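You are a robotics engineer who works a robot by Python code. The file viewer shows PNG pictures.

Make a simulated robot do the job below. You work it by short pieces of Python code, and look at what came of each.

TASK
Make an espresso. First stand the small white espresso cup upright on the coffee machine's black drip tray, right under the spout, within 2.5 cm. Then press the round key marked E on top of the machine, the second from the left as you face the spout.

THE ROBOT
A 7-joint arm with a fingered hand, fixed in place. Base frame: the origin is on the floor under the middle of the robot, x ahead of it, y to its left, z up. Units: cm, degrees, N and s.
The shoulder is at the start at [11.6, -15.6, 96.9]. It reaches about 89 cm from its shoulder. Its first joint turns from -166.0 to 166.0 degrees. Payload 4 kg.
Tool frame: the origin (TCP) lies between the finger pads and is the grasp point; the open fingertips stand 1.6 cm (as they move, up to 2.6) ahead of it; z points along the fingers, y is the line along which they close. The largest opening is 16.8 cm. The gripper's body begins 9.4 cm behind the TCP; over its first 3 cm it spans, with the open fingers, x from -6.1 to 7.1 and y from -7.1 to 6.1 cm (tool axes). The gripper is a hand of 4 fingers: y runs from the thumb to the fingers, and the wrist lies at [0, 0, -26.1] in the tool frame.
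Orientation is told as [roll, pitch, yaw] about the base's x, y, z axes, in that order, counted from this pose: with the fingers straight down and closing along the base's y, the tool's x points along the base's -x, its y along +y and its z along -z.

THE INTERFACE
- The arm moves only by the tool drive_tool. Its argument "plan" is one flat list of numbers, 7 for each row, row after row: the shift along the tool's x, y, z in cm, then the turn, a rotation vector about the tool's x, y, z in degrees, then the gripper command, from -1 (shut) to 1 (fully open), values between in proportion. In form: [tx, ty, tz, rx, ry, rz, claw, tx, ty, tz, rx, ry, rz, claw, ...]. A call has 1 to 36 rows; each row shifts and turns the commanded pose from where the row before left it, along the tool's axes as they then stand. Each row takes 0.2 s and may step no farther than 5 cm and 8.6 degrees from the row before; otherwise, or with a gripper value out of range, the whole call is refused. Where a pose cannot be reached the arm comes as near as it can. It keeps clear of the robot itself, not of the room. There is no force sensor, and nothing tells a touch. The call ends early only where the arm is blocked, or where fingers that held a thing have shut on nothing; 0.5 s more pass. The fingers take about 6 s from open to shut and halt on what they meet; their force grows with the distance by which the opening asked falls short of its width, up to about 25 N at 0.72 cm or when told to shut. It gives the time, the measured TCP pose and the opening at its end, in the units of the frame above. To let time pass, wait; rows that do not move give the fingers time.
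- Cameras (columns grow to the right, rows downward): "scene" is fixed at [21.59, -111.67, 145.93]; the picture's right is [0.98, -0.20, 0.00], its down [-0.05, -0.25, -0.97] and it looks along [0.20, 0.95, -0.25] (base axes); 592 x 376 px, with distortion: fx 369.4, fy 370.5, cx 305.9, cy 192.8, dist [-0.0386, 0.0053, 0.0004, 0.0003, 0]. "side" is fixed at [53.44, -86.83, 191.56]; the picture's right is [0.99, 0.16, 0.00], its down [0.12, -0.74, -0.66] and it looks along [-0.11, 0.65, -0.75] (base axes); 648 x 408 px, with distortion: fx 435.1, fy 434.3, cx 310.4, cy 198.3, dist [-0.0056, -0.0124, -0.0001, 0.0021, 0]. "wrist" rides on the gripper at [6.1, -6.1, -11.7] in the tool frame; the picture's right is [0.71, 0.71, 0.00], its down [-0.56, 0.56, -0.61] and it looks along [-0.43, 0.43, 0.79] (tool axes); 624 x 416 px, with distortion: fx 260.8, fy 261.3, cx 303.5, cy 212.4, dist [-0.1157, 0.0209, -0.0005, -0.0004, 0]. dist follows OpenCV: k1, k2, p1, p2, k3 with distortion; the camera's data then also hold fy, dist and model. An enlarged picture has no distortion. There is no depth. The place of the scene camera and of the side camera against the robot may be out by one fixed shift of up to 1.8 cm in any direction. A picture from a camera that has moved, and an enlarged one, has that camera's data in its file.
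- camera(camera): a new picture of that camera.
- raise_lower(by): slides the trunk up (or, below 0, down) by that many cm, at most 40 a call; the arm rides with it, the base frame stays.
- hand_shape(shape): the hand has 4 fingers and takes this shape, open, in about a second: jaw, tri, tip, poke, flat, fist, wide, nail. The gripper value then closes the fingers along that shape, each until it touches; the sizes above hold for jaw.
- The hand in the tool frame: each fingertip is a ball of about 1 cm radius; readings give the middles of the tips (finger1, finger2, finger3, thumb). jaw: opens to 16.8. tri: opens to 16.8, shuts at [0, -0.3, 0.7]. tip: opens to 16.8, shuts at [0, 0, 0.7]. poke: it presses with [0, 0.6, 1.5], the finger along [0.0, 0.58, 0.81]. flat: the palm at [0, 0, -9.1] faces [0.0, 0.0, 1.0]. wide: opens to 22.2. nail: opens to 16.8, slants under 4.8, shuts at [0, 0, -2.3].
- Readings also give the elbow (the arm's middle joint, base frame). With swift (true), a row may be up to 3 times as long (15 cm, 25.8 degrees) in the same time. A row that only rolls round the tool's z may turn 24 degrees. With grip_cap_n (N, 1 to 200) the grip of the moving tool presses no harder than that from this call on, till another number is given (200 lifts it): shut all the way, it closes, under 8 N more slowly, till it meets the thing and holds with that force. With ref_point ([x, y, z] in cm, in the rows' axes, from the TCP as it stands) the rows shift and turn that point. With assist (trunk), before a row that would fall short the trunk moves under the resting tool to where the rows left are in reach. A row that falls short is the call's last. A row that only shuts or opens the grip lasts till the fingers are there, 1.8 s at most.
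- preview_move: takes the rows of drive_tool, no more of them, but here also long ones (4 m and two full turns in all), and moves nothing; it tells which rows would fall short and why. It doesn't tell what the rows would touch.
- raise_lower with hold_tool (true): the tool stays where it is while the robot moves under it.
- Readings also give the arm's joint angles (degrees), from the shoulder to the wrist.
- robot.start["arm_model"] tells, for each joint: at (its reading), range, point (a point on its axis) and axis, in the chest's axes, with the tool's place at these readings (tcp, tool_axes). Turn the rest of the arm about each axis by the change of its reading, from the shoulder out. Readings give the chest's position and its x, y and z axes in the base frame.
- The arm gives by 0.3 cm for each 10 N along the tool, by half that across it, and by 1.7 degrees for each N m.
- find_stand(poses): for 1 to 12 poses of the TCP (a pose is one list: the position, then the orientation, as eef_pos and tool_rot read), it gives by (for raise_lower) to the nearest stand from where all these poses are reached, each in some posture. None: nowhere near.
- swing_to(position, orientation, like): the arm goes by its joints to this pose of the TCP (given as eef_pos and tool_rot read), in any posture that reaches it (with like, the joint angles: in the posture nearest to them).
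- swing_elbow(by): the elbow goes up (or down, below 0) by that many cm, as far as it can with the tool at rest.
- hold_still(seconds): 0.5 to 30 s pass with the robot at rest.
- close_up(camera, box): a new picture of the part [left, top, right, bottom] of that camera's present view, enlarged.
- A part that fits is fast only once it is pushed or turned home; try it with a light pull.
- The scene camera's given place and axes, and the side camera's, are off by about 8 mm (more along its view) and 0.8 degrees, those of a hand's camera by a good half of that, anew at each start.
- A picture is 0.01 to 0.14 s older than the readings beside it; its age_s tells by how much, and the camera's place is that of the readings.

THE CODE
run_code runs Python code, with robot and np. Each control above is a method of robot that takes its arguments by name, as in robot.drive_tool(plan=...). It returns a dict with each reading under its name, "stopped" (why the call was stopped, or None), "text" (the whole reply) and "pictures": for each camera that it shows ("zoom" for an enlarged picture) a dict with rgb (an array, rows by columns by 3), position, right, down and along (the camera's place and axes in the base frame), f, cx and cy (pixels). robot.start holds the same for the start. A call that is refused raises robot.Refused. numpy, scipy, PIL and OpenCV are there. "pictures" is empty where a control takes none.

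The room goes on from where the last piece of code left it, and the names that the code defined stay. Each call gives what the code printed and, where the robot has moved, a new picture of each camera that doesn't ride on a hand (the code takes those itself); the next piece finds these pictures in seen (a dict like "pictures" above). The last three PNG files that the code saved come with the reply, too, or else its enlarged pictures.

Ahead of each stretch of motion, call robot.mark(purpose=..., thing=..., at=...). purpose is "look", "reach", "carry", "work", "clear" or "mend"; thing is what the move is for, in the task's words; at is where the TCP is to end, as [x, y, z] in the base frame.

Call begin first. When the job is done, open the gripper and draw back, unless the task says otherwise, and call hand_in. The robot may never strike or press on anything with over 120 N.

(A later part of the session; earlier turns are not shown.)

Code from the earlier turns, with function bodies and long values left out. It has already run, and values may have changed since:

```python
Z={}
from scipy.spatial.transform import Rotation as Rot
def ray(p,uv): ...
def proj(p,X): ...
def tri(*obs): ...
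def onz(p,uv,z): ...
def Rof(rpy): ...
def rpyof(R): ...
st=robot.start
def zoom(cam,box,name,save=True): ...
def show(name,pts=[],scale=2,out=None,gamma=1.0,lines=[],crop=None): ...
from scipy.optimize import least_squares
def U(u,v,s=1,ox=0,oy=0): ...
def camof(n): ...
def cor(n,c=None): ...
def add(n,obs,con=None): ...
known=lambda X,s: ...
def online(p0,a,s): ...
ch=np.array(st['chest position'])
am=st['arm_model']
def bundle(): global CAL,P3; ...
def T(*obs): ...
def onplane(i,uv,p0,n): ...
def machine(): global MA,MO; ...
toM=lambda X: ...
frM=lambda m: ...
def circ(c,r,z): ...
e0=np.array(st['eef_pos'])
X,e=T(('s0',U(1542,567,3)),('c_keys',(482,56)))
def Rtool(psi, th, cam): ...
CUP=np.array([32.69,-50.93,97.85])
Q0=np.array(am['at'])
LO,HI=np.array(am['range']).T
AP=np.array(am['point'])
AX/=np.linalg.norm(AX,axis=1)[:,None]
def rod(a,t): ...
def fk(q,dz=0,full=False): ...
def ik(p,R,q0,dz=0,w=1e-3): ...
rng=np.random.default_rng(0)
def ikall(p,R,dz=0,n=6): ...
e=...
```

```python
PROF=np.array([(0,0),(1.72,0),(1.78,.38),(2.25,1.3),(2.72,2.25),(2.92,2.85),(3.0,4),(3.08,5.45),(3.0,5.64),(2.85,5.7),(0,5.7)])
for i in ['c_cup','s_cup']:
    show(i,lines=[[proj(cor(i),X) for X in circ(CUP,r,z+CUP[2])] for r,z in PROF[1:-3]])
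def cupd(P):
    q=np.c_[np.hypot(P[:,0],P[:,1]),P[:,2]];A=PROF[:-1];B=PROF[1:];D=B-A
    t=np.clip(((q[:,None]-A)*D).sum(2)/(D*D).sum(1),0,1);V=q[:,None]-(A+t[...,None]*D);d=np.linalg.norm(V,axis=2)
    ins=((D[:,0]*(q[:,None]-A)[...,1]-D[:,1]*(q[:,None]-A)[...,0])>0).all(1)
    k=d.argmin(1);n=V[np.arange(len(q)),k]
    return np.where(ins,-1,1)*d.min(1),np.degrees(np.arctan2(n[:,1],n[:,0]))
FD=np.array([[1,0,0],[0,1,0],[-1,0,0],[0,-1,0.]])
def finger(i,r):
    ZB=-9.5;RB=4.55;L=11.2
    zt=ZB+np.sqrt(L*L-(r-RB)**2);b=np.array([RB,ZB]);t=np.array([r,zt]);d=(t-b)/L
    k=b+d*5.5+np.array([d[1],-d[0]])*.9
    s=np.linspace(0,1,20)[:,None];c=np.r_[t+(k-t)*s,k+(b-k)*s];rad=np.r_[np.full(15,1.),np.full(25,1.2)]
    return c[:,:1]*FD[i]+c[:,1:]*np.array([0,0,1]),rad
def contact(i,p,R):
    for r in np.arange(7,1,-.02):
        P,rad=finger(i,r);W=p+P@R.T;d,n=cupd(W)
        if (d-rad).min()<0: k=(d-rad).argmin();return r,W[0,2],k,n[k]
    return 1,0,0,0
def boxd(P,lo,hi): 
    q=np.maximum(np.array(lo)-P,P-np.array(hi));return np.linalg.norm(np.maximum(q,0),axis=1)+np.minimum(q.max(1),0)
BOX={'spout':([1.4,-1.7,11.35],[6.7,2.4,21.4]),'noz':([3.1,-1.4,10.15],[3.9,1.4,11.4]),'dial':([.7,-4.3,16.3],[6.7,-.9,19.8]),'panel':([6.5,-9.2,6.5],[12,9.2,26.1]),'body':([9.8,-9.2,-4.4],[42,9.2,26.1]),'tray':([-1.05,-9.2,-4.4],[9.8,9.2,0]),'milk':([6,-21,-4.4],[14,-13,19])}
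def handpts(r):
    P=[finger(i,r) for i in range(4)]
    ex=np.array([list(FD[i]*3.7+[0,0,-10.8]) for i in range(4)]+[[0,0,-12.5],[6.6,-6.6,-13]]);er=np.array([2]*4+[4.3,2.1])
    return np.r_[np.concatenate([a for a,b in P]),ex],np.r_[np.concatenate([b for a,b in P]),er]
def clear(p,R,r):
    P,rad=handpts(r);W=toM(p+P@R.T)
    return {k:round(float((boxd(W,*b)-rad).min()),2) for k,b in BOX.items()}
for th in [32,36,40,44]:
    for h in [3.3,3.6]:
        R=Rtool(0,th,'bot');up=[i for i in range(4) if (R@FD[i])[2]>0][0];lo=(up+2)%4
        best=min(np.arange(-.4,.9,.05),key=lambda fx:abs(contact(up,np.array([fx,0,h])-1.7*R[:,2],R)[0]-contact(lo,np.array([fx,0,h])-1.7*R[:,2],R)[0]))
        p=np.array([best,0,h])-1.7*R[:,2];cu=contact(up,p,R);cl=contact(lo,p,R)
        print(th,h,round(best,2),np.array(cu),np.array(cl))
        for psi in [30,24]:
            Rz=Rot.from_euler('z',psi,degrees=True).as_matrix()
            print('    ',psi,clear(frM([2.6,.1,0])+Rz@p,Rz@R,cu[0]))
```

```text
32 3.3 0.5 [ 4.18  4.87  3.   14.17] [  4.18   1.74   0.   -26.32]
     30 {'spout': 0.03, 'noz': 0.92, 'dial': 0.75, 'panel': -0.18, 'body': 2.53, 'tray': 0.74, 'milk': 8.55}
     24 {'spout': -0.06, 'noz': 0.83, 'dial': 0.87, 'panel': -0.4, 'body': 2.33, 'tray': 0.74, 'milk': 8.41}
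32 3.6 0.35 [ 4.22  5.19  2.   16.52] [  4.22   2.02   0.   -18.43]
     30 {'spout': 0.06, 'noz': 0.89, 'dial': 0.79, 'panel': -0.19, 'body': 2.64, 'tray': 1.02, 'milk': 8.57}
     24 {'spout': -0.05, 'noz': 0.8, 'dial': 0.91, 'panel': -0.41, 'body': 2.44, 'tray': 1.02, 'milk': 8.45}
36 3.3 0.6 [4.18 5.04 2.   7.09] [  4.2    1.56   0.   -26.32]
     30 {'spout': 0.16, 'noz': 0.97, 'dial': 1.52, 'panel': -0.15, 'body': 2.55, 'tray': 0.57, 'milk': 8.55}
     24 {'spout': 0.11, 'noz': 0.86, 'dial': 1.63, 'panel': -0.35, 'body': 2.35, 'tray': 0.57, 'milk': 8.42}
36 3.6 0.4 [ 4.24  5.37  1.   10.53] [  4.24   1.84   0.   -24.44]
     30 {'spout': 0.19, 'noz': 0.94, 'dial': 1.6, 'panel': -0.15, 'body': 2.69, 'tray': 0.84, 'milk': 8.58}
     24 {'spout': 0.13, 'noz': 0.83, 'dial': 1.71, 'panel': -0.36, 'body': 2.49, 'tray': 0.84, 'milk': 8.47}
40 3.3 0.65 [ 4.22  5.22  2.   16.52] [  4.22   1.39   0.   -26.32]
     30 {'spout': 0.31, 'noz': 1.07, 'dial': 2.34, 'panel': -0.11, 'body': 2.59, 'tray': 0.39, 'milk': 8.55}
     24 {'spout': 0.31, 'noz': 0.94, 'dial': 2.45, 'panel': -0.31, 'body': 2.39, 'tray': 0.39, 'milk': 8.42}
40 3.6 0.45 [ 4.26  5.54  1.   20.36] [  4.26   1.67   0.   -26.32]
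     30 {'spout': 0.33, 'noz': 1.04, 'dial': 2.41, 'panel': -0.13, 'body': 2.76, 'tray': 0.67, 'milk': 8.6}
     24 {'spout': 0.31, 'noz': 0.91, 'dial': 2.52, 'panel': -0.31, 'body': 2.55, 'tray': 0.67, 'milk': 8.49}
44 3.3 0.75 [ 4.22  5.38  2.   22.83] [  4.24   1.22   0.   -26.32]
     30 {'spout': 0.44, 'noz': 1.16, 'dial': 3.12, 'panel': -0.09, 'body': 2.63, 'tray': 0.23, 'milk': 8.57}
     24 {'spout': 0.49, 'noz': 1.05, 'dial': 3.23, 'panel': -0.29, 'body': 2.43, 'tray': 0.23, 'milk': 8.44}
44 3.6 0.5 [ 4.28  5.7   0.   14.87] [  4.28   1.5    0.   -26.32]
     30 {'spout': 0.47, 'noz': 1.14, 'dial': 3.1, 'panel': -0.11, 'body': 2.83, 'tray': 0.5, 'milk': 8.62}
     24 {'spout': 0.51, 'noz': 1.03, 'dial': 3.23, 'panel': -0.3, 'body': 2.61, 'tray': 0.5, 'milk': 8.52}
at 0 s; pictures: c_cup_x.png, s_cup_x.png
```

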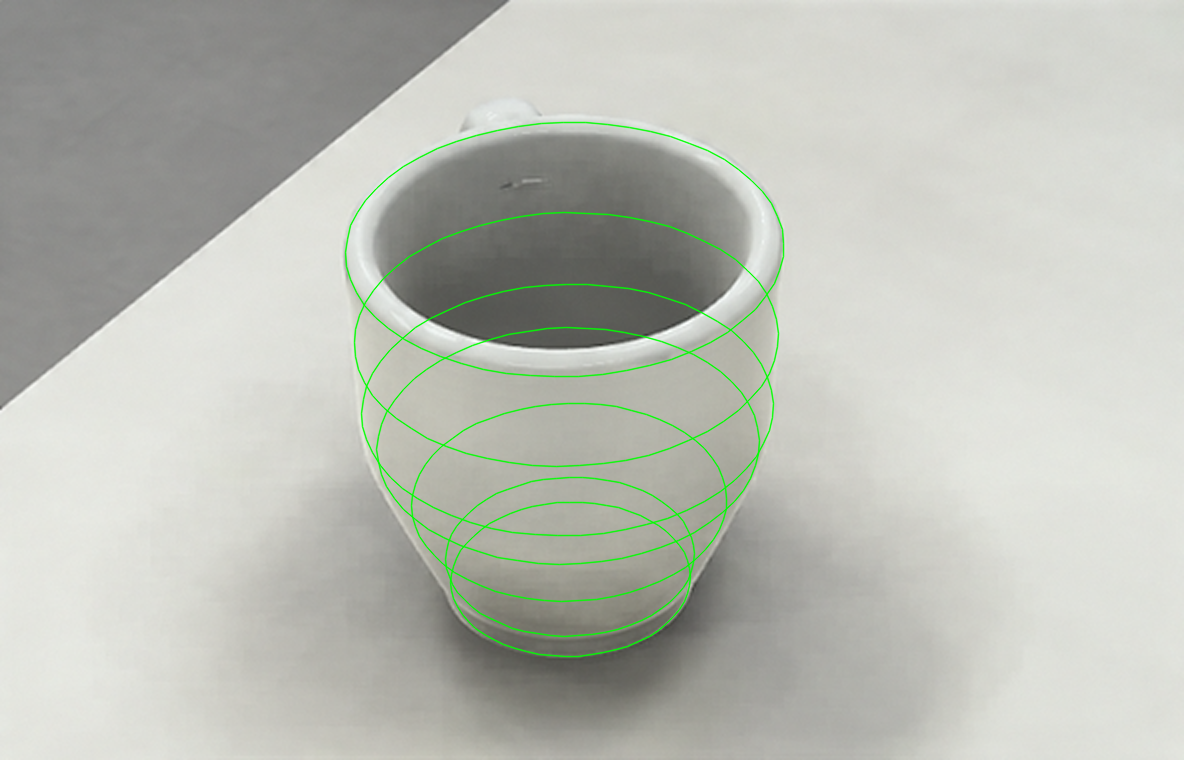

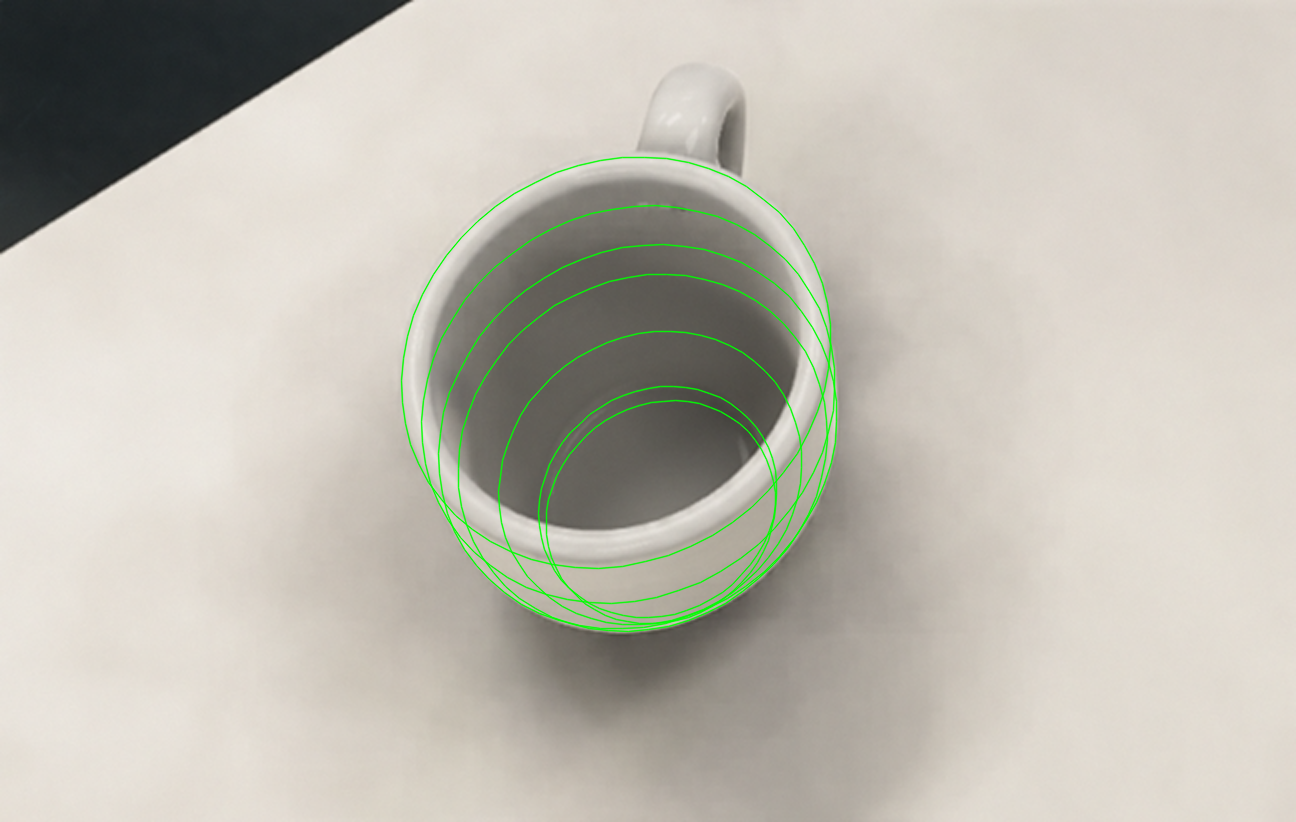

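```python
from scipy.optimize import brentq
PROF[3,0]=2.32;PROF[4,0]=2.76
def contact(i,p,R):
    def g(r):
        P,rad=finger(i,r);return (cupd(p+P[:12]@R.T)[0]-rad[:12]).min()
    r=brentq(g,2.5,7.5,xtol=1e-5);P,rad=finger(i,r);W=p+P@R.T;d,n=cupd(W);k=(d-rad).argmin()
    return r,W[0,2],k,n[k]
BOX['panel']=([6.6,-9.2,6.5],[12,9.2,26.1])
def grasp(th,roll,top):
    R=Rtool(0,th,180+roll)
    def f(c):
        o=np.array([contact(i,c-1.7*R[:,2],R) for i in range(4)]);return [o[0,0]-o[2,0],o[1,0]-o[3,0],o[:,1].max()-top]
    c=least_squares(f,[.5,0,3.3],diff_step=None,x_scale=1,jac='3-point').x
    from scipy.optimize import fsolve
    c=fsolve(f,c+.001,epsfcn=1e-3)
    p=c-1.7*R[:,2];return p,R,np.array([contact(i,p,R) for i in range(4)]),c
for th in [36,40,44]:
    for roll in [6,0,-6,-12]:
        p,R,o,c=grasp(th,roll,5.35)
        print(th,roll,c,'r',o[:,0],'z',o[:,1])
        for psi in [32,26]:
            Rz=Rot.from_euler('z',psi,degrees=True).as_matrix()
            for l in [0,.5]:
                a=clear(frM([2.2,l,0])+Rz@p,Rz@R,4.2);b=clear(frM([2.2,l,0])+Rz@p,Rz@R,4.7)
                print('    ',psi,l,[(k,a[k],b[k]) for k in ['spout','noz','panel','tray']])
```

```text
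36 6 [ 0.47 -0.    3.39] r [4.21 4.28 4.21 4.28] z [1.84 5.35 4.95 1.44]
     32 0 [('spout', -0.38, -0.29), ('noz', 0.42, 0.52), ('panel', 0.22, -0.2), ('tray', 0.48, 0.25)]
     32 0.5 [('spout', 0.12, 0.21), ('noz', 0.91, 1.01), ('panel', 0.22, -0.2), ('tray', 0.48, 0.25)]
     26 0 [('spout', -0.44, -0.38), ('noz', 0.26, 0.37), ('panel', 0.03, -0.39), ('tray', 0.48, 0.25)]
     26 0.5 [('spout', 0.05, 0.11), ('noz', 0.74, 0.85), ('panel', 0.03, -0.39), ('tray', 0.48, 0.25)]
36 0 [0.38 0.   3.57] r [4.27 4.27 4.27 4.27] z [1.8  5.35 5.35 1.8 ]
     32 0 [('spout', 0.09, 0.2), ('noz', 0.89, 1.01), ('panel', 0.43, 0.04), ('tray', 0.83, 0.62)]
     32 0.5 [('spout', 0.17, 0.27), ('noz', 1.01, 1.11), ('panel', 0.43, 0.04), ('tray', 0.83, 0.62)]
     26 0 [('spout', 0.06, 0.14), ('noz', 0.74, 0.85), ('panel', 0.22, -0.19), ('tray', 0.83, 0.62)]
     26 0.5 [('spout', 0.23, 0.32), ('noz', 1.19, 1.28), ('panel', 0.22, -0.19), ('tray', 0.83, 0.62)]
36 -6 [0.47 0.   3.39] r [4.28 4.21 4.28 4.21] z [1.44 4.95 5.35 1.84]
     32 0 [('spout', 0.17, 0.26), ('noz', 0.95, 1.08), ('panel', 0.7, 0.35), ('tray', 0.48, 0.25)]
     32 0.5 [('spout', -0.29, -0.2), ('noz', 0.52, 0.61), ('panel', 0.7, 0.35), ('tray', 0.48, 0.25)]
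     26 0 [('spout', 0.16, 0.26), ('noz', 1.1, 1.21), ('panel', 0.45, 0.08), ('tray', 0.48, 0.25)]
     26 0.5 [('spout', -0.27, -0.18), ('noz', 0.7, 0.78), ('panel', 0.45, 0.08), ('tray', 0.48, 0.25)]
36 -12 [0.54 0.   3.23] r [4.3  4.14 4.3  4.14] z [1.11 4.56 5.35 1.91]
     32 0 [('spout', -0.29, -0.22), ('noz', 0.48, 0.6), ('panel', 0.99, 0.65), ('tray', 0.16, -0.09)]
     32 0.5 [('spout', -0.76, -0.68), ('noz', 0.02, 0.12), ('panel', 0.99, 0.65), ('tray', 0.16, -0.09)]
     26 0 [('spout', -0.3, -0.22), ('noz', 0.62, 0.74), ('panel', 0.74, 0.4), ('tray', 0.16, -0.09)]
     26 0.5 [('spout', -0.74, -0.67), ('noz', 0.2, 0.28), ('panel', 0.74, 0.4), ('tray', 0.16, -0.09)]
40 6 [ 0.66 -0.02  3.2 ] r [4.2  4.29 4.2  4.29] z [1.51 5.35 4.91 1.06]
     32 0 [('spout', -0.29, -0.21), ('noz', 0.51, 0.6), ('panel', 0.23, -0.19), ('tray', 0.11, -0.14)]
     32 0.5 [('spout', 0.21, 0.29), ('noz', 0.99, 1.08), ('panel', 0.23, -0.19), ('tray', 0.11, -0.14)]
     26 0 [('spout', -0.29, -0.24), ('noz', 0.37, 0.44), ('panel', 0.06, -0.36), ('tray', 0.11, -0.14)]
     26 0.5 [('spout', 0.2, 0.25), ('noz', 0.85, 0.92), ('panel', 0.06, -0.36), ('tray', 0.11, -0.14)]
40 0 [ 0.54 -0.    3.41] r [4.27 4.27 4.27 4.27] z [1.47 5.35 5.35 1.47]
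     32 0 [('spout', 0.21, 0.3), ('noz', 1.0, 1.11), ('panel', 0.45, 0.06), ('tray', 0.5, 0.27)]
     32 0.5 [('spout', 0.36, 0.42), ('noz', 1.16, 1.23), ('panel', 0.45, 0.06), ('tray', 0.5, 0.27)]
     26 0 [('spout', 0.23, 0.3), ('noz', 0.88, 0.97), ('panel', 0.25, -0.17), ('tray', 0.5, 0.27)]
     26 0.5 [('spout', 0.46, 0.5), ('noz', 1.35, 1.41), ('panel', 0.25, -0.17), ('tray', 0.5, 0.27)]
40 -6 [0.66 0.02 3.2 ] r [4.29 4.2  4.29 4.2 ] z [1.06 4.91 5.35 1.51]
     32 0 [('spout', 0.24, 0.31), ('noz', 1.04, 1.12), ('panel', 0.71, 0.36), ('tray', 0.11, -0.14)]
     32 0.5 [('spout', -0.17, -0.13), ('noz', 0.64, 0.69), ('panel', 0.71, 0.36), ('tray', 0.11, -0.14)]
     26 0 [('spout', 0.26, 0.33), ('noz', 1.19, 1.27), ('panel', 0.47, 0.1), ('tray', 0.11, -0.14)]
     26 0.5 [('spout', -0.07, -0.05), ('noz', 0.83, 0.88), ('panel', 0.47, 0.1), ('tray', 0.11, -0.14)]
40 -12 [0.74 0.03 3.02] r [4.32 4.11 4.32 4.11] z [0.7  4.47 5.35 1.59]
     32 0 [('spout', -0.27, -0.19), ('noz', 0.54, 0.62), ('panel', 0.97, 0.61), ('tray', -0.24, -0.51)]
     32 0.5 [('spout', -0.67, -0.65), ('noz', 0.13, 0.17), ('panel', 0.97, 0.61), ('tray', -0.24, -0.51)]
     26 0 [('spout', -0.24, -0.19), ('noz', 0.69, 0.76), ('panel', 0.77, 0.44), ('tray', -0.24, -0.51)]
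     26 0.5 [('spout', -0.57, -0.59), ('noz', 0.32, 0.35), ('panel', 0.77, 0.44), ('tray', -0.24, -0.51)]
44 6 [ 0.87 -0.03  3.03] r [4.18 4.3  4.18 4.3 ] z [1.21 5.35 4.86 0.71]
     32 0 [('spout', -0.17, -0.11), ('noz', 0.61, 0.69), ('panel', 0.23, -0.19), ('tray', -0.23, -0.51)]
     32 0.5 [('spout', 0.32, 0.39), ('noz', 1.09, 1.17), ('panel', 0.23, -0.19), ('tray', -0.23, -0.51)]
     26 0 [('spout', -0.12, -0.07), ('noz', 0.51, 0.56), ('panel', 0.07, -0.35), ('tray', -0.23, -0.51)]
     26 0.5 [('spout', 0.36, 0.41), ('noz', 0.97, 1.03), ('panel', 0.07, -0.35), ('tray', -0.23, -0.51)]
44 0 [ 0.72 -0.    3.25] r [4.27 4.27 4.27 4.27] z [1.15 5.35 5.35 1.15]
     32 0 [('spout', 0.34, 0.41), ('noz', 1.12, 1.22), ('panel', 0.45, 0.06), ('tray', 0.19, -0.06)]
     32 0.5 [('spout', 0.63, 0.64), ('noz', 1.33, 1.37), ('panel', 0.45, 0.06), ('tray', 0.19, -0.06)]
     26 0 [('spout', 0.41, 0.47), ('noz', 1.03, 1.1), ('panel', 0.25, -0.15), ('tray', 0.19, -0.06)]
     26 0.5 [('spout', 0.74, 0.75), ('noz', 1.49, 1.56), ('panel', 0.25, -0.15), ('tray', 0.19, -0.06)]
44 -6 [0.87 0.03 3.03] r [4.3  4.18 4.3  4.18] z [0.71 4.86 5.35 1.21]
     32 0 [('spout', 0.42, 0.45), ('noz', 1.16, 1.22), ('panel', 0.72, 0.37), ('tray', -0.23, -0.51)]
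     32 0.5 [('spout', 0.1, 0.09), ('noz', 0.81, 0.82), ('panel', 0.72, 0.37), ('tray', -0.23, -0.51)]
     26 0 [('spout', 0.48, 0.5), ('noz', 1.31, 1.37), ('panel', 0.49, 0.12), ('tray', -0.23, -0.51)]
     26 0.5 [('spout', 0.22, 0.19), ('noz', 1.0, 1.01), ('panel', 0.49, 0.12), ('tray', -0.23, -0.51)]
44 -12 [0.99 0.05 2.83] r [4.32 4.07 4.32 4.07] z [0.31 4.38 5.35 1.3 ]
     32 0 [('spout', -0.1, -0.09), ('noz', 0.64, 0.68), ('panel', 0.92, 0.55), ('tray', -0.61, -0.91)]
     32 0.5 [('spout', -0.36, -0.43), ('noz', 0.29, 0.27), ('panel', 0.92, 0.55), ('tray', -0.61, -0.91)]
     26 0 [('spout', -0.03, -0.05), ('noz', 0.79, 0.83), ('panel', 0.78, 0.46), ('tray', -0.61, -0.91)]
     26 0.5 [('spout', -0.23, -0.32), ('noz', 0.48, 0.46), ('panel', 0.78, 0.46), ('tray', -0.61, -0.91)]
at 0 s; pictures: none, as the robot has not moved
```

```python
cur={'p':np.array(st['eef_pos']),'R':Rof(st['tool_rot']),'g':1.0}
gw=lambda w:w/8.4-1
def ease(n,a=.25,b=.3):
    t=(np.arange(n)+.5)/n
    v=np.minimum(1,np.minimum(t/a if a else 1,(1-t)/b if b else 1));v=np.sin(v*np.pi/2)*np.ones(n)
    return np.cumsum(v)/v.sum()
def rows(path,p=None,R=None):
    p=cur['p'] if p is None else p;R=cur['R'] if R is None else R;out=[]
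    for p1,R1,g in path:
        out.append(np.r_[R.T@(p1-p),Rot.from_matrix(R.T@R1).as_rotvec(degrees=True),g]);p,R=p1,R1
    out=np.array(out);print(len(out),'rows; max step',np.linalg.norm(out[:,:3],axis=1).max().round(2),np.linalg.norm(out[:,3:6],axis=1).max().round(2))
    return [float(x) for x in out.ravel()]
def slerp(Ra,Rb,s): return Ra@Rot.from_rotvec(s*Rot.from_matrix(Ra.T@Rb).as_rotvec()).as_matrix()
def bez(P,s):
    P=[np.array(x,float) for x in P]
    while len(P)>1:P=[a+(b-a)*s for a,b in zip(P,P[1:])]
    return P[0]
def go(path,**k):
    global last
    last=robot.drive_tool(plan=rows(path),**k);cur['p'],cur['R'],cur['g']=path[-1]
    print(last['text']);print('err',np.array(last['eef_pos'])-cur['p'],Rot.from_matrix(Rof(last['tool_rot'])@cur['R'].T).as_rotvec(degrees=True))
    return last
RZ=lambda a:Rot.from_euler('z',a,degrees=True).as_matrix()
gp,gR,o,c=grasp(40,0,5.45);print(c,o)
PSI=-80
PG=CUP+RZ(PSI)@gp;RG=RZ(PSI)@gR
pre=PG-6.5*RG[:,2]
S=ease(21)
path1=[(bez([cur['p'],pre-7*RG[:,2],pre],s),slerp(cur['R'],RG,s),gw(max(8.4,16.8-.5*(k+1)))) for k,s in enumerate(S)]
print(pre,rpyof(RG))
print(robot.preview_move(plan=rows(path1+[(PG,RG,0)]))['text'])
q=Q0
for p,R,g in path1:
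    q,e=ik(p,R,q);P,rad=handpts(4.2*(g+1)+1);W=p+P@R.T
    print(q.round(0),round(e,2),(W[:,2]-rad).min().round(1),(cupd(W-CUP)[0]-rad).min().round(1))
for psi in [26,28,30,32]:
    print(psi,robot.find_stand(poses=[list(frM([2.3,.4,0])+RZ(psi)@gp)+list(rpyof(RZ(psi)@gR))])['text'])
```

```text
[0.49 0.   3.5 ] [[  4.28   1.56   0.   -24.85]
 [  4.28   5.45   1.    14.69]
 [  4.28   5.45   1.    14.69]
 [  4.28   1.56   0.   -24.85]]
[ 31.86 -46.22 107.63] [  30.68  -27.03 -132.55]
22 rows; max step 6.5 7.64
every row is in reach
fingertips at the last pose, as now bent (base frame): [[38.3, -44.7, 97.9], [40.0, -54.6, 106.4], [27.1, -56.9, 106.4], [25.3, -47.0, 97.9]]
[ 63. -44. -14. 103. -39.  90. -69.] 0.0 107.1 20.7
[ 57. -32. -18. 107. -36.  90. -74.] 0.0 107.1 19.6
[ 53. -22. -22. 109. -34.  89. -79.] 0.0 107.0 18.0
[ 53. -15. -24. 110. -31.  87. -82.] 0.0 106.8 16.2
[ 54. -10. -26. 111. -28.  85. -83.] 0.0 106.7 14.4
[ 55.  -7. -26. 112. -25.  83. -83.] 0.0 106.5 12.9
[ 56.  -5. -27. 112. -23.  80. -82.] 0.0 106.3 11.6
[ 57.  -2. -28. 113. -20.  77. -81.] 0.0 106.1 10.6
[ 57.  -0. -28. 114. -17.  74. -79.] 0.0 105.9 9.8
[ 57.   2. -28. 115. -14.  70. -77.] 0.0 105.7 9.0
[ 56.   3. -29. 117. -10.  67. -74.] 0.0 105.5 8.4
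[ 55.   5. -29. 118.  -7.  63. -71.] 0.0 105.2 7.7
[ 54.   7. -29. 120.  -3.  60. -67.] 0.0 105.0 7.1
[ 52.   8. -29. 121.   1.  56. -63.] 0.0 104.7 6.5
[ 50.  10. -28. 122.   5.  52. -59.] 0.0 104.5 5.8
[ 48.  11. -27. 123.   9.  48. -54.] 0.0 104.2 5.1
[ 46.  12. -26. 124.  13.  45. -49.] 0.0 103.9 4.5
[ 43.  13. -25. 125.  16.  42. -45.] 0.0 103.5 4.0
[ 42.  13. -24. 125.  19.  40. -41.] 0.0 103.2 3.7
[ 41.  14. -23. 126.  20.  38. -39.] 0.0 103.0 3.5
[ 40.  14. -23. 126.  21.  38. -38.] 0.0 103.0 3.5
26 by: None
28 by: None
30 by: None
32 by: None
at 0 s; pictures: scene, side
```

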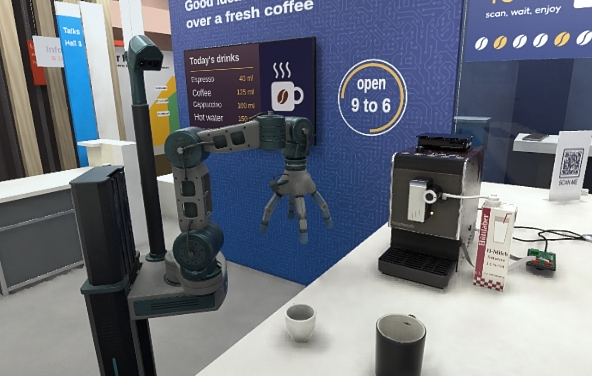

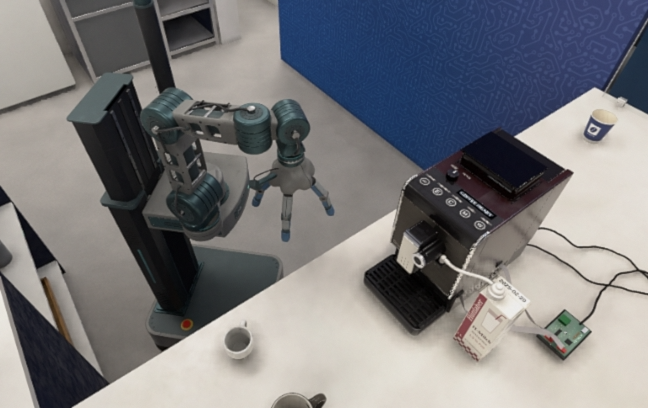

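```python
for psi in [0,10,15,20,24,28,32]:
    pp,RR=frM([2.3,.4,0])+RZ(psi)@gp,RZ(psi)@gR
    print('---',psi,robot.find_stand(poses=[[float(x) for x in list(pp)+list(rpyof(RR))]])['text'],ik(pp,RR,Q0,0),ik(pp,RR,Q0,5.5))
    print(robot.preview_move(plan=rows([(pre,RG,0),(pp,RR,0)]))['text'])
```

```text
--- 0 by: 0.0 (array([ 69.81, -37.97,  20.31,  79.49, -26.9 ,  41.44, -51.88]), np.float64(0.0001261101809669155)) (array([ 71.7 , -41.16,  22.43,  87.56, -22.66,  32.04, -56.82]), np.float64(0.00017558712835098842))
2 rows; max step 34.95 128.57
every row is in reach
fingertips at the last pose, as now bent (base frame): [[60.0, -27.6, 102.3], [70.1, -27.6, 110.8], [70.1, -40.7, 110.8], [60.0, -40.7, 102.3]]
--- 10 by: 0.0 (array([ 69.37, -31.87,  26.75,  70.17, -42.16,  45.08, -52.22]), np.float64(0.0002867056204696519)) (array([ 72.09, -36.5 ,  27.9 ,  79.74, -34.8 ,  36.43, -60.6 ]), np.float64(0.00015736662751717425))
2 rows; max step 34.92 128.57
every row is in reach
fingertips at the last pose, as now bent (base frame): [[59.0, -28.6, 102.3], [68.9, -26.8, 110.8], [71.2, -39.8, 110.8], [61.3, -41.5, 102.3]]
--- 15 by: 0.0 (array([ 67.38, -26.81,  30.84,  63.84, -51.3 ,  47.21, -50.68]), np.float64(0.0005465296128712415)) (array([ 71.33, -33.27,  31.2 ,  74.8 , -41.41,  39.04, -61.47]), np.float64(0.000206613101360975))
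2 rows; max step 34.91 128.57
every row is in reach
fingertips at the last pose, as now bent (base frame): [[58.5, -29.1, 102.3], [68.3, -26.5, 110.8], [71.7, -39.2, 110.8], [61.9, -41.8, 102.3]]
--- 20 by: 0.0 (array([ 62.9 , -18.6 ,  36.09,  55.12, -63.02,  49.46, -46.67]), np.float64(0.0012983562522981243)) (array([ 69.6 , -29.01,  34.95,  68.96, -48.78,  41.89, -61.34]), np.float64(0.0003399784839291254))
2 rows; max step 34.91 128.57
every row is in reach
fingertips at the last pose, as now bent (base frame): [[58.1, -29.7, 102.3], [67.6, -26.3, 110.8], [72.1, -38.7, 110.8], [62.6, -42.1, 102.3]]
--- 24 by: 0.0 (array([ 51.7 ,  -1.57,  44.99,  38.46, -81.81,  51.33, -35.  ]), np.float64(0.06920401618615109)) (array([ 67.19, -24.38,  38.45,  63.31, -55.63,  44.3 , -60.17]), np.float64(0.0005648033195456461))
2 rows; max step 34.91 128.57
every row is in reach
fingertips at the last pose, as now bent (base frame): [[57.8, -30.3, 102.3], [67.0, -26.2, 110.8], [72.4, -38.2, 110.8], [63.2, -42.3, 102.3]]
--- 28 by: None (array([ 51.62,  -0.95,  46.  ,  37.78, -83.97,  50.43, -36.99]), np.float64(0.9973012467660372)) (array([ 63.13, -17.69,  42.79,  55.95, -64.23,  46.83, -57.28]), np.float64(0.0011166337834464897))
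2 rows; max step 34.91 128.57
would fall short: row 2 (row 2: joint 5 at its end (1 is at the shoulder); short by 0.9 cm and 3.0 degrees; the last pose is in reach with the trunk moved by 5.0 cm; with assist the robot looks for a place from which the rows are in reach)
fingertips at the last pose, as now bent (base frame): [[57.6, -30.8, 102.3], [66.5, -26.0, 110.8], [72.6, -37.7, 110.8], [63.7, -42.4, 102.3]]
--- 32 by: None (array([ 52.72,  -2.12,  45.85,  39.43, -84.  ,  49.64, -40.9 ]), np.float64(1.9554739041838576)) (array([ 52.69,  -2.33,  51.46,  39.77, -80.9 ,  49.82, -46.9 ]), np.float64(0.014530823196663253))
2 rows; max step 34.92 128.57
would fall short: row 2 (row 2: joint 5 at its end (1 is at the shoulder); short by 2.1 cm and 7.0 degrees; no clear posture reaches the last pose from here; it does with the tool turned by [-13.0, 5.0, -7.0] degrees about the base axes; with assist the robot looks for a place from which the rows are in reach)
fingertips at the last pose, as now bent (base frame): [[57.4, -31.3, 102.3], [65.9, -26.0, 110.8], [72.9, -37.1, 110.8], [64.3, -42.5, 102.3]]
at 0 s; pictures: scene, side
```

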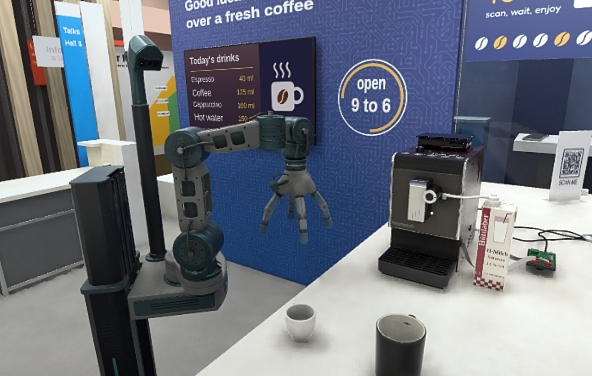

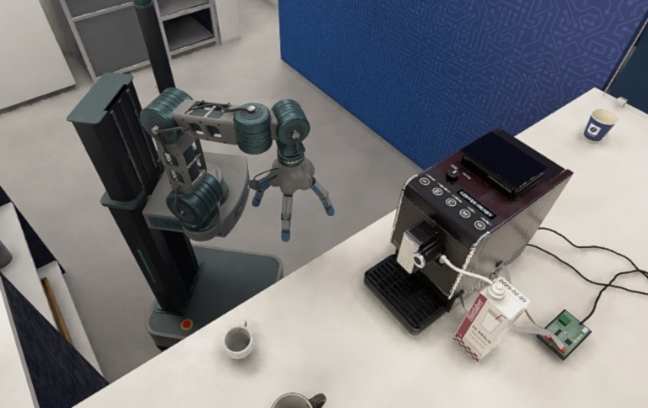

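```python
for psi in [24,26,28]:
    RR=RZ(psi)@gR
    for m in [[-6,2,1.1],[-2,1.2,1.1],[2.3,.4,.5],[-1.5,1.5,4.5]]:
        q,e=ik(frM(m)+RZ(psi)@gp,RR,Q0,5.5);print(psi,m,q.round(0),round(e,2))
robot.mark(purpose='reach',thing='small white espresso cup',at=[float(x) for x in PG])
go(path1)
def snap(name,cam='wrist'):
    Z[name]=robot.camera(camera=cam)['pictures'][cam];return Z[name]
def tipsof(r): return np.array(r['eef_pos'])+np.array(r['fingertips'])@Rof(r['tool_rot']).T
RD={1:last}
snap('w1');zoom('scene',[245,270,350,350],'c_1',False);zoom('side',[180,290,290,370],'s_1',False)
for i in ['w1','c_1','s_1']:
    show(i,pts=[proj(cor(i),t) for t in tipsof(last)],lines=[[proj(cor(i),X) for X in circ(CUP,r,z+CUP[2])] for r,z in PROF[[1,7]]])
```

```text
24 [-6, 2, 1.1] [ 74. -21.  37.  64. -65.  46. -61.] 0.0
24 [-2, 1.2, 1.1] [ 70. -22.  37.  63. -61.  46. -59.] 0.0
24 [2.3, 0.4, 0.5] [ 67. -24.  38.  62. -57.  45. -59.] 0.0
24 [-1.5, 1.5, 4.5] [ 65. -15.  38.  54. -71.  49. -48.] 0.0
26 [-6, 2, 1.1] [ 72. -18.  39.  60. -69.  47. -59.] 0.0
26 [-2, 1.2, 1.1] [ 68. -19.  39.  60. -66.  47. -58.] 0.0
26 [2.3, 0.4, 0.5] [ 65. -20.  41.  59. -61.  46. -58.] 0.0
26 [-1.5, 1.5, 4.5] [ 60.  -8.  42.  46. -80.  50. -43.] 0.0
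28 [-6, 2, 1.1] [ 69. -14.  42.  56. -74.  49. -56.] 0.0
28 [-2, 1.2, 1.1] [ 65. -15.  42.  55. -71.  48. -55.] 0.0
28 [2.3, 0.4, 0.5] [ 62. -16.  43.  54. -66.  47. -56.] 0.0
28 [-1.5, 1.5, 4.5] [ 57.  -4.  44.  43. -84.  50. -41.] 0.37
21 rows; max step 2.55 7.64
clock: 2.5
eef_pos: [34.42, -30.6, 110.36]
tool_rot: [0.3, -14.6, -36.3]
gripper_width: 12.76
shape: jaw
fingertips: [[7.32, 0.03, 0.69], [0.0, 7.26, 0.75], [-7.35, -0.01, 0.67], [0.07, -7.43, 0.7]]
joint angles: [132.5, -98.2, 27.7, 47.7, -76.9, 90.2, -11.3]
elbow: [7.35, -21.17, 126.53]
out of reach, approached as far as the arm can: row 8 (row 8: the arm would meet the robot's body; short by 2.1 cm and 8.0 degrees)
joints allow a turn about the tool's z of: [0.0, -160.0]
trunk travel left (down, up): [-53.3, 5.7]
chest position: [-0.09, -0.01, 104.92]
chest axes: [[1.0, 0.0, 0.0002], [0.0, 1.0, 0.0], [-0.0002, 0.0, 1.0]]
err [ 2.56 15.62  2.73] [10.2  32.29 82.92]
at 3 s; pictures: scene, side, w1_x.png, c_1_x.png, s_1_x.png
```

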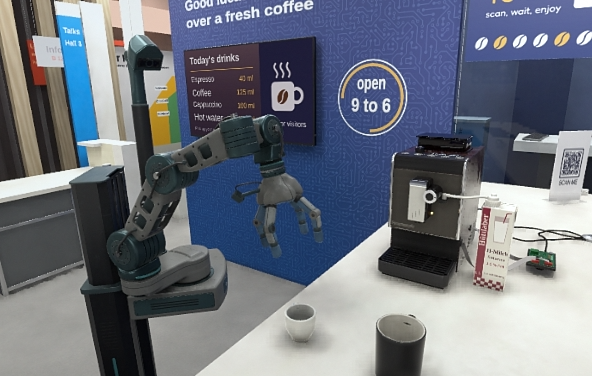

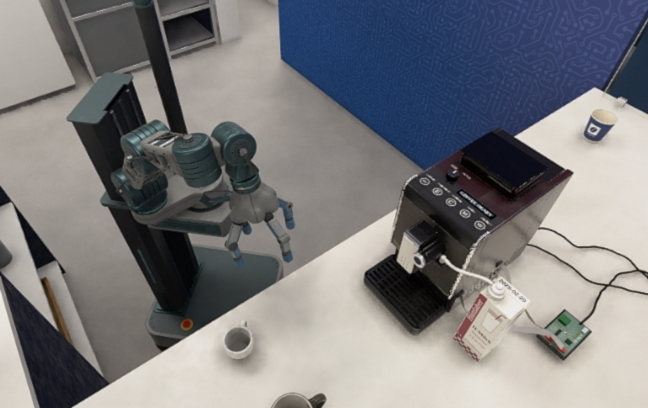

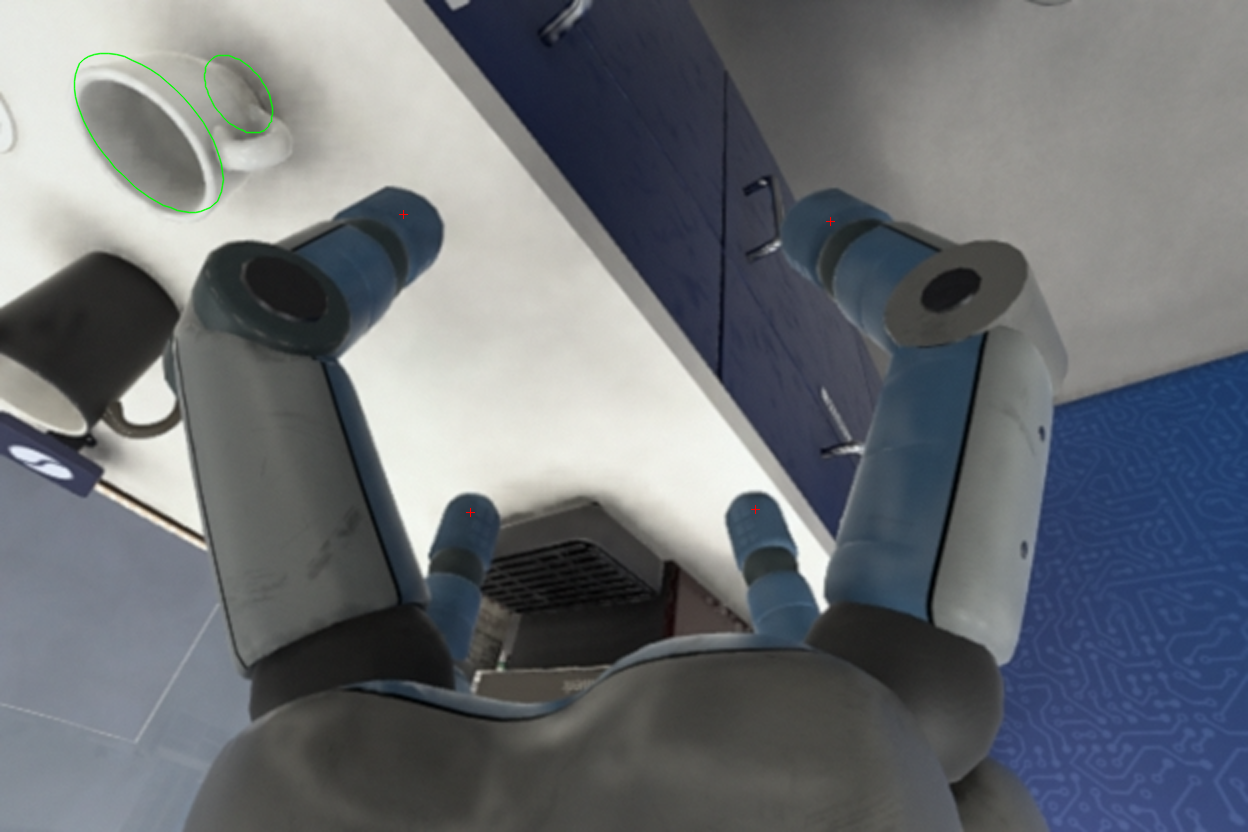

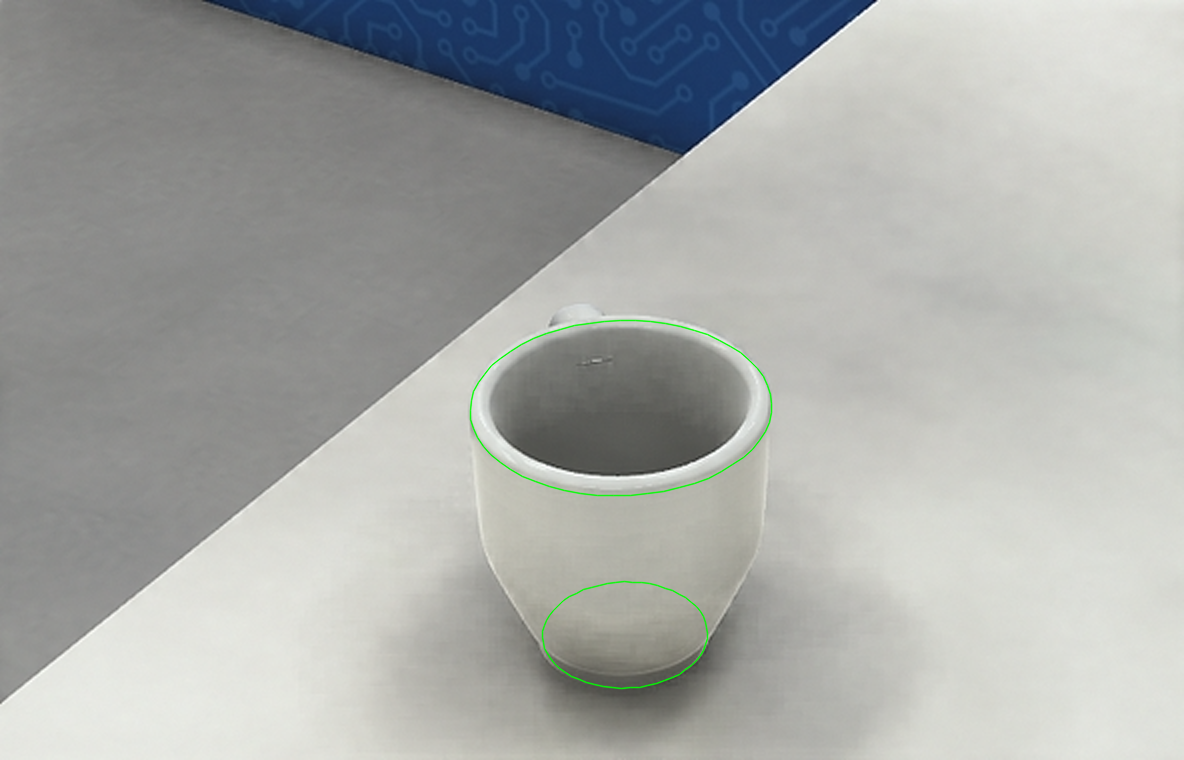

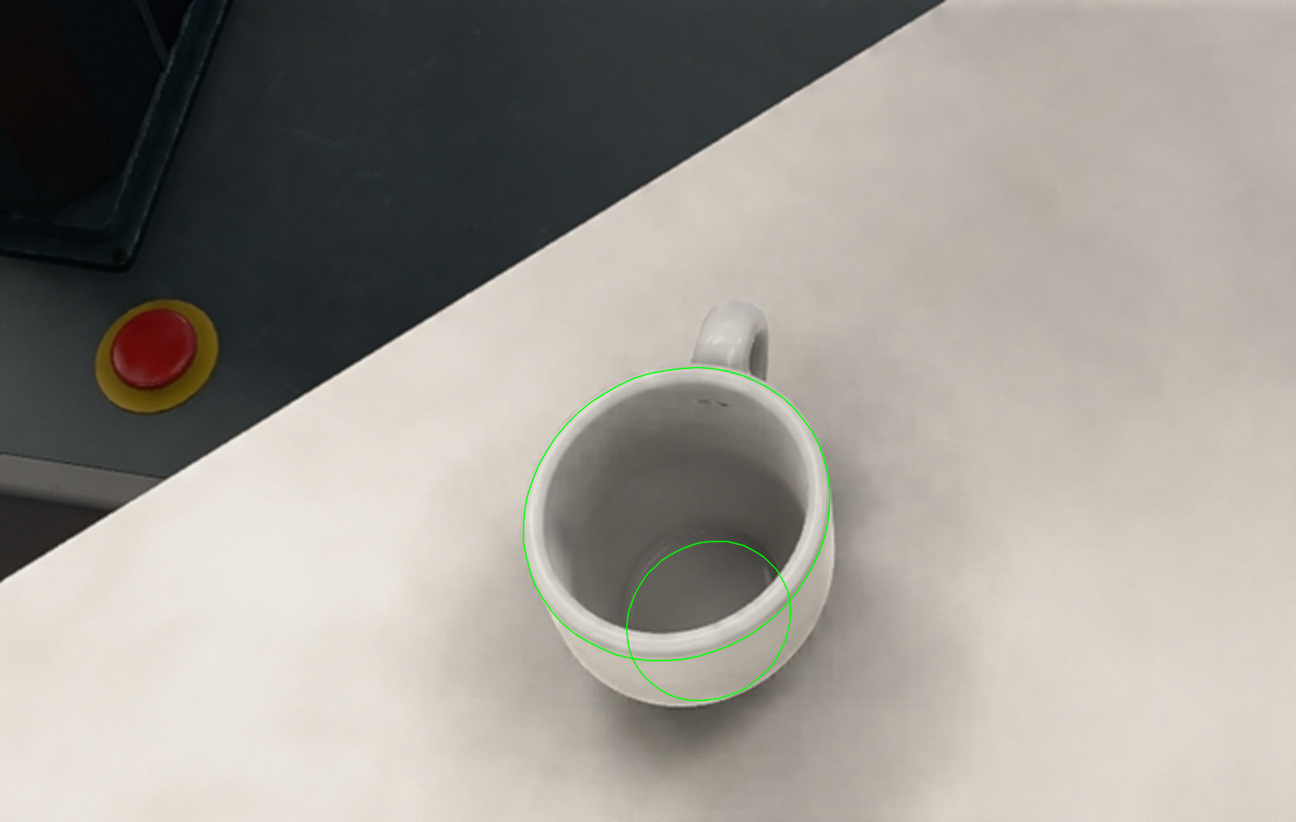

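```python
def sync():
    cur['p']=np.array(last['eef_pos']);cur['R']=Rof(last['tool_rot'])
sync();cur['g']=gw(12.8)
zoom('scene',[230,175,335,265],'c_1',False);zoom('side',[205,185,315,272],'s_1',False)
def finger(i,r):
    b=np.array([4.5,-9.45]);t=np.array([r,.7]);L1,L2=5.55,5.8;D=np.linalg.norm(t-b);d=(t-b)/D
    a=(L1*L1-L2*L2+D*D)/(2*D);k=b+d*a+np.array([d[1],-d[0]])*np.sqrt(max(0,L1*L1-a*a))
    s=np.linspace(0,1,20)[:,None];c=np.r_[t+(k-t)*s,k+(b-k)*s];rad=np.r_[np.full(15,1.),np.full(25,1.2)]
    return c[:,:1]*FD[i]+c[:,1:]*np.array([0,0,1]),rad
def skel(r,i):
    p=np.array(r['eef_pos']);R=Rof(r['tool_rot'])
    return [[proj(cor(i),p+R@x) for x in finger(k,np.hypot(*r['fingertips'][k][:2]))[0]] for k in range(4)]
for i in ['c_1','s_1']:
    show(i,pts=[proj(cor(i),t) for t in tipsof(last)],lines=skel(last,i),gamma=.7)
zoom('wrist',[10,10,170,120],'w1z',False)
show('w1z',gamma=1.6,lines=[[proj(cor('w1z'),X) for X in circ(CUP,r,z+CUP[2])] for r,z in [(1.72,0),(2.65,5.5)]])
```

```text
at 3 s; pictures: c_1_x.png, s_1_x.png, w1z_x.png
```

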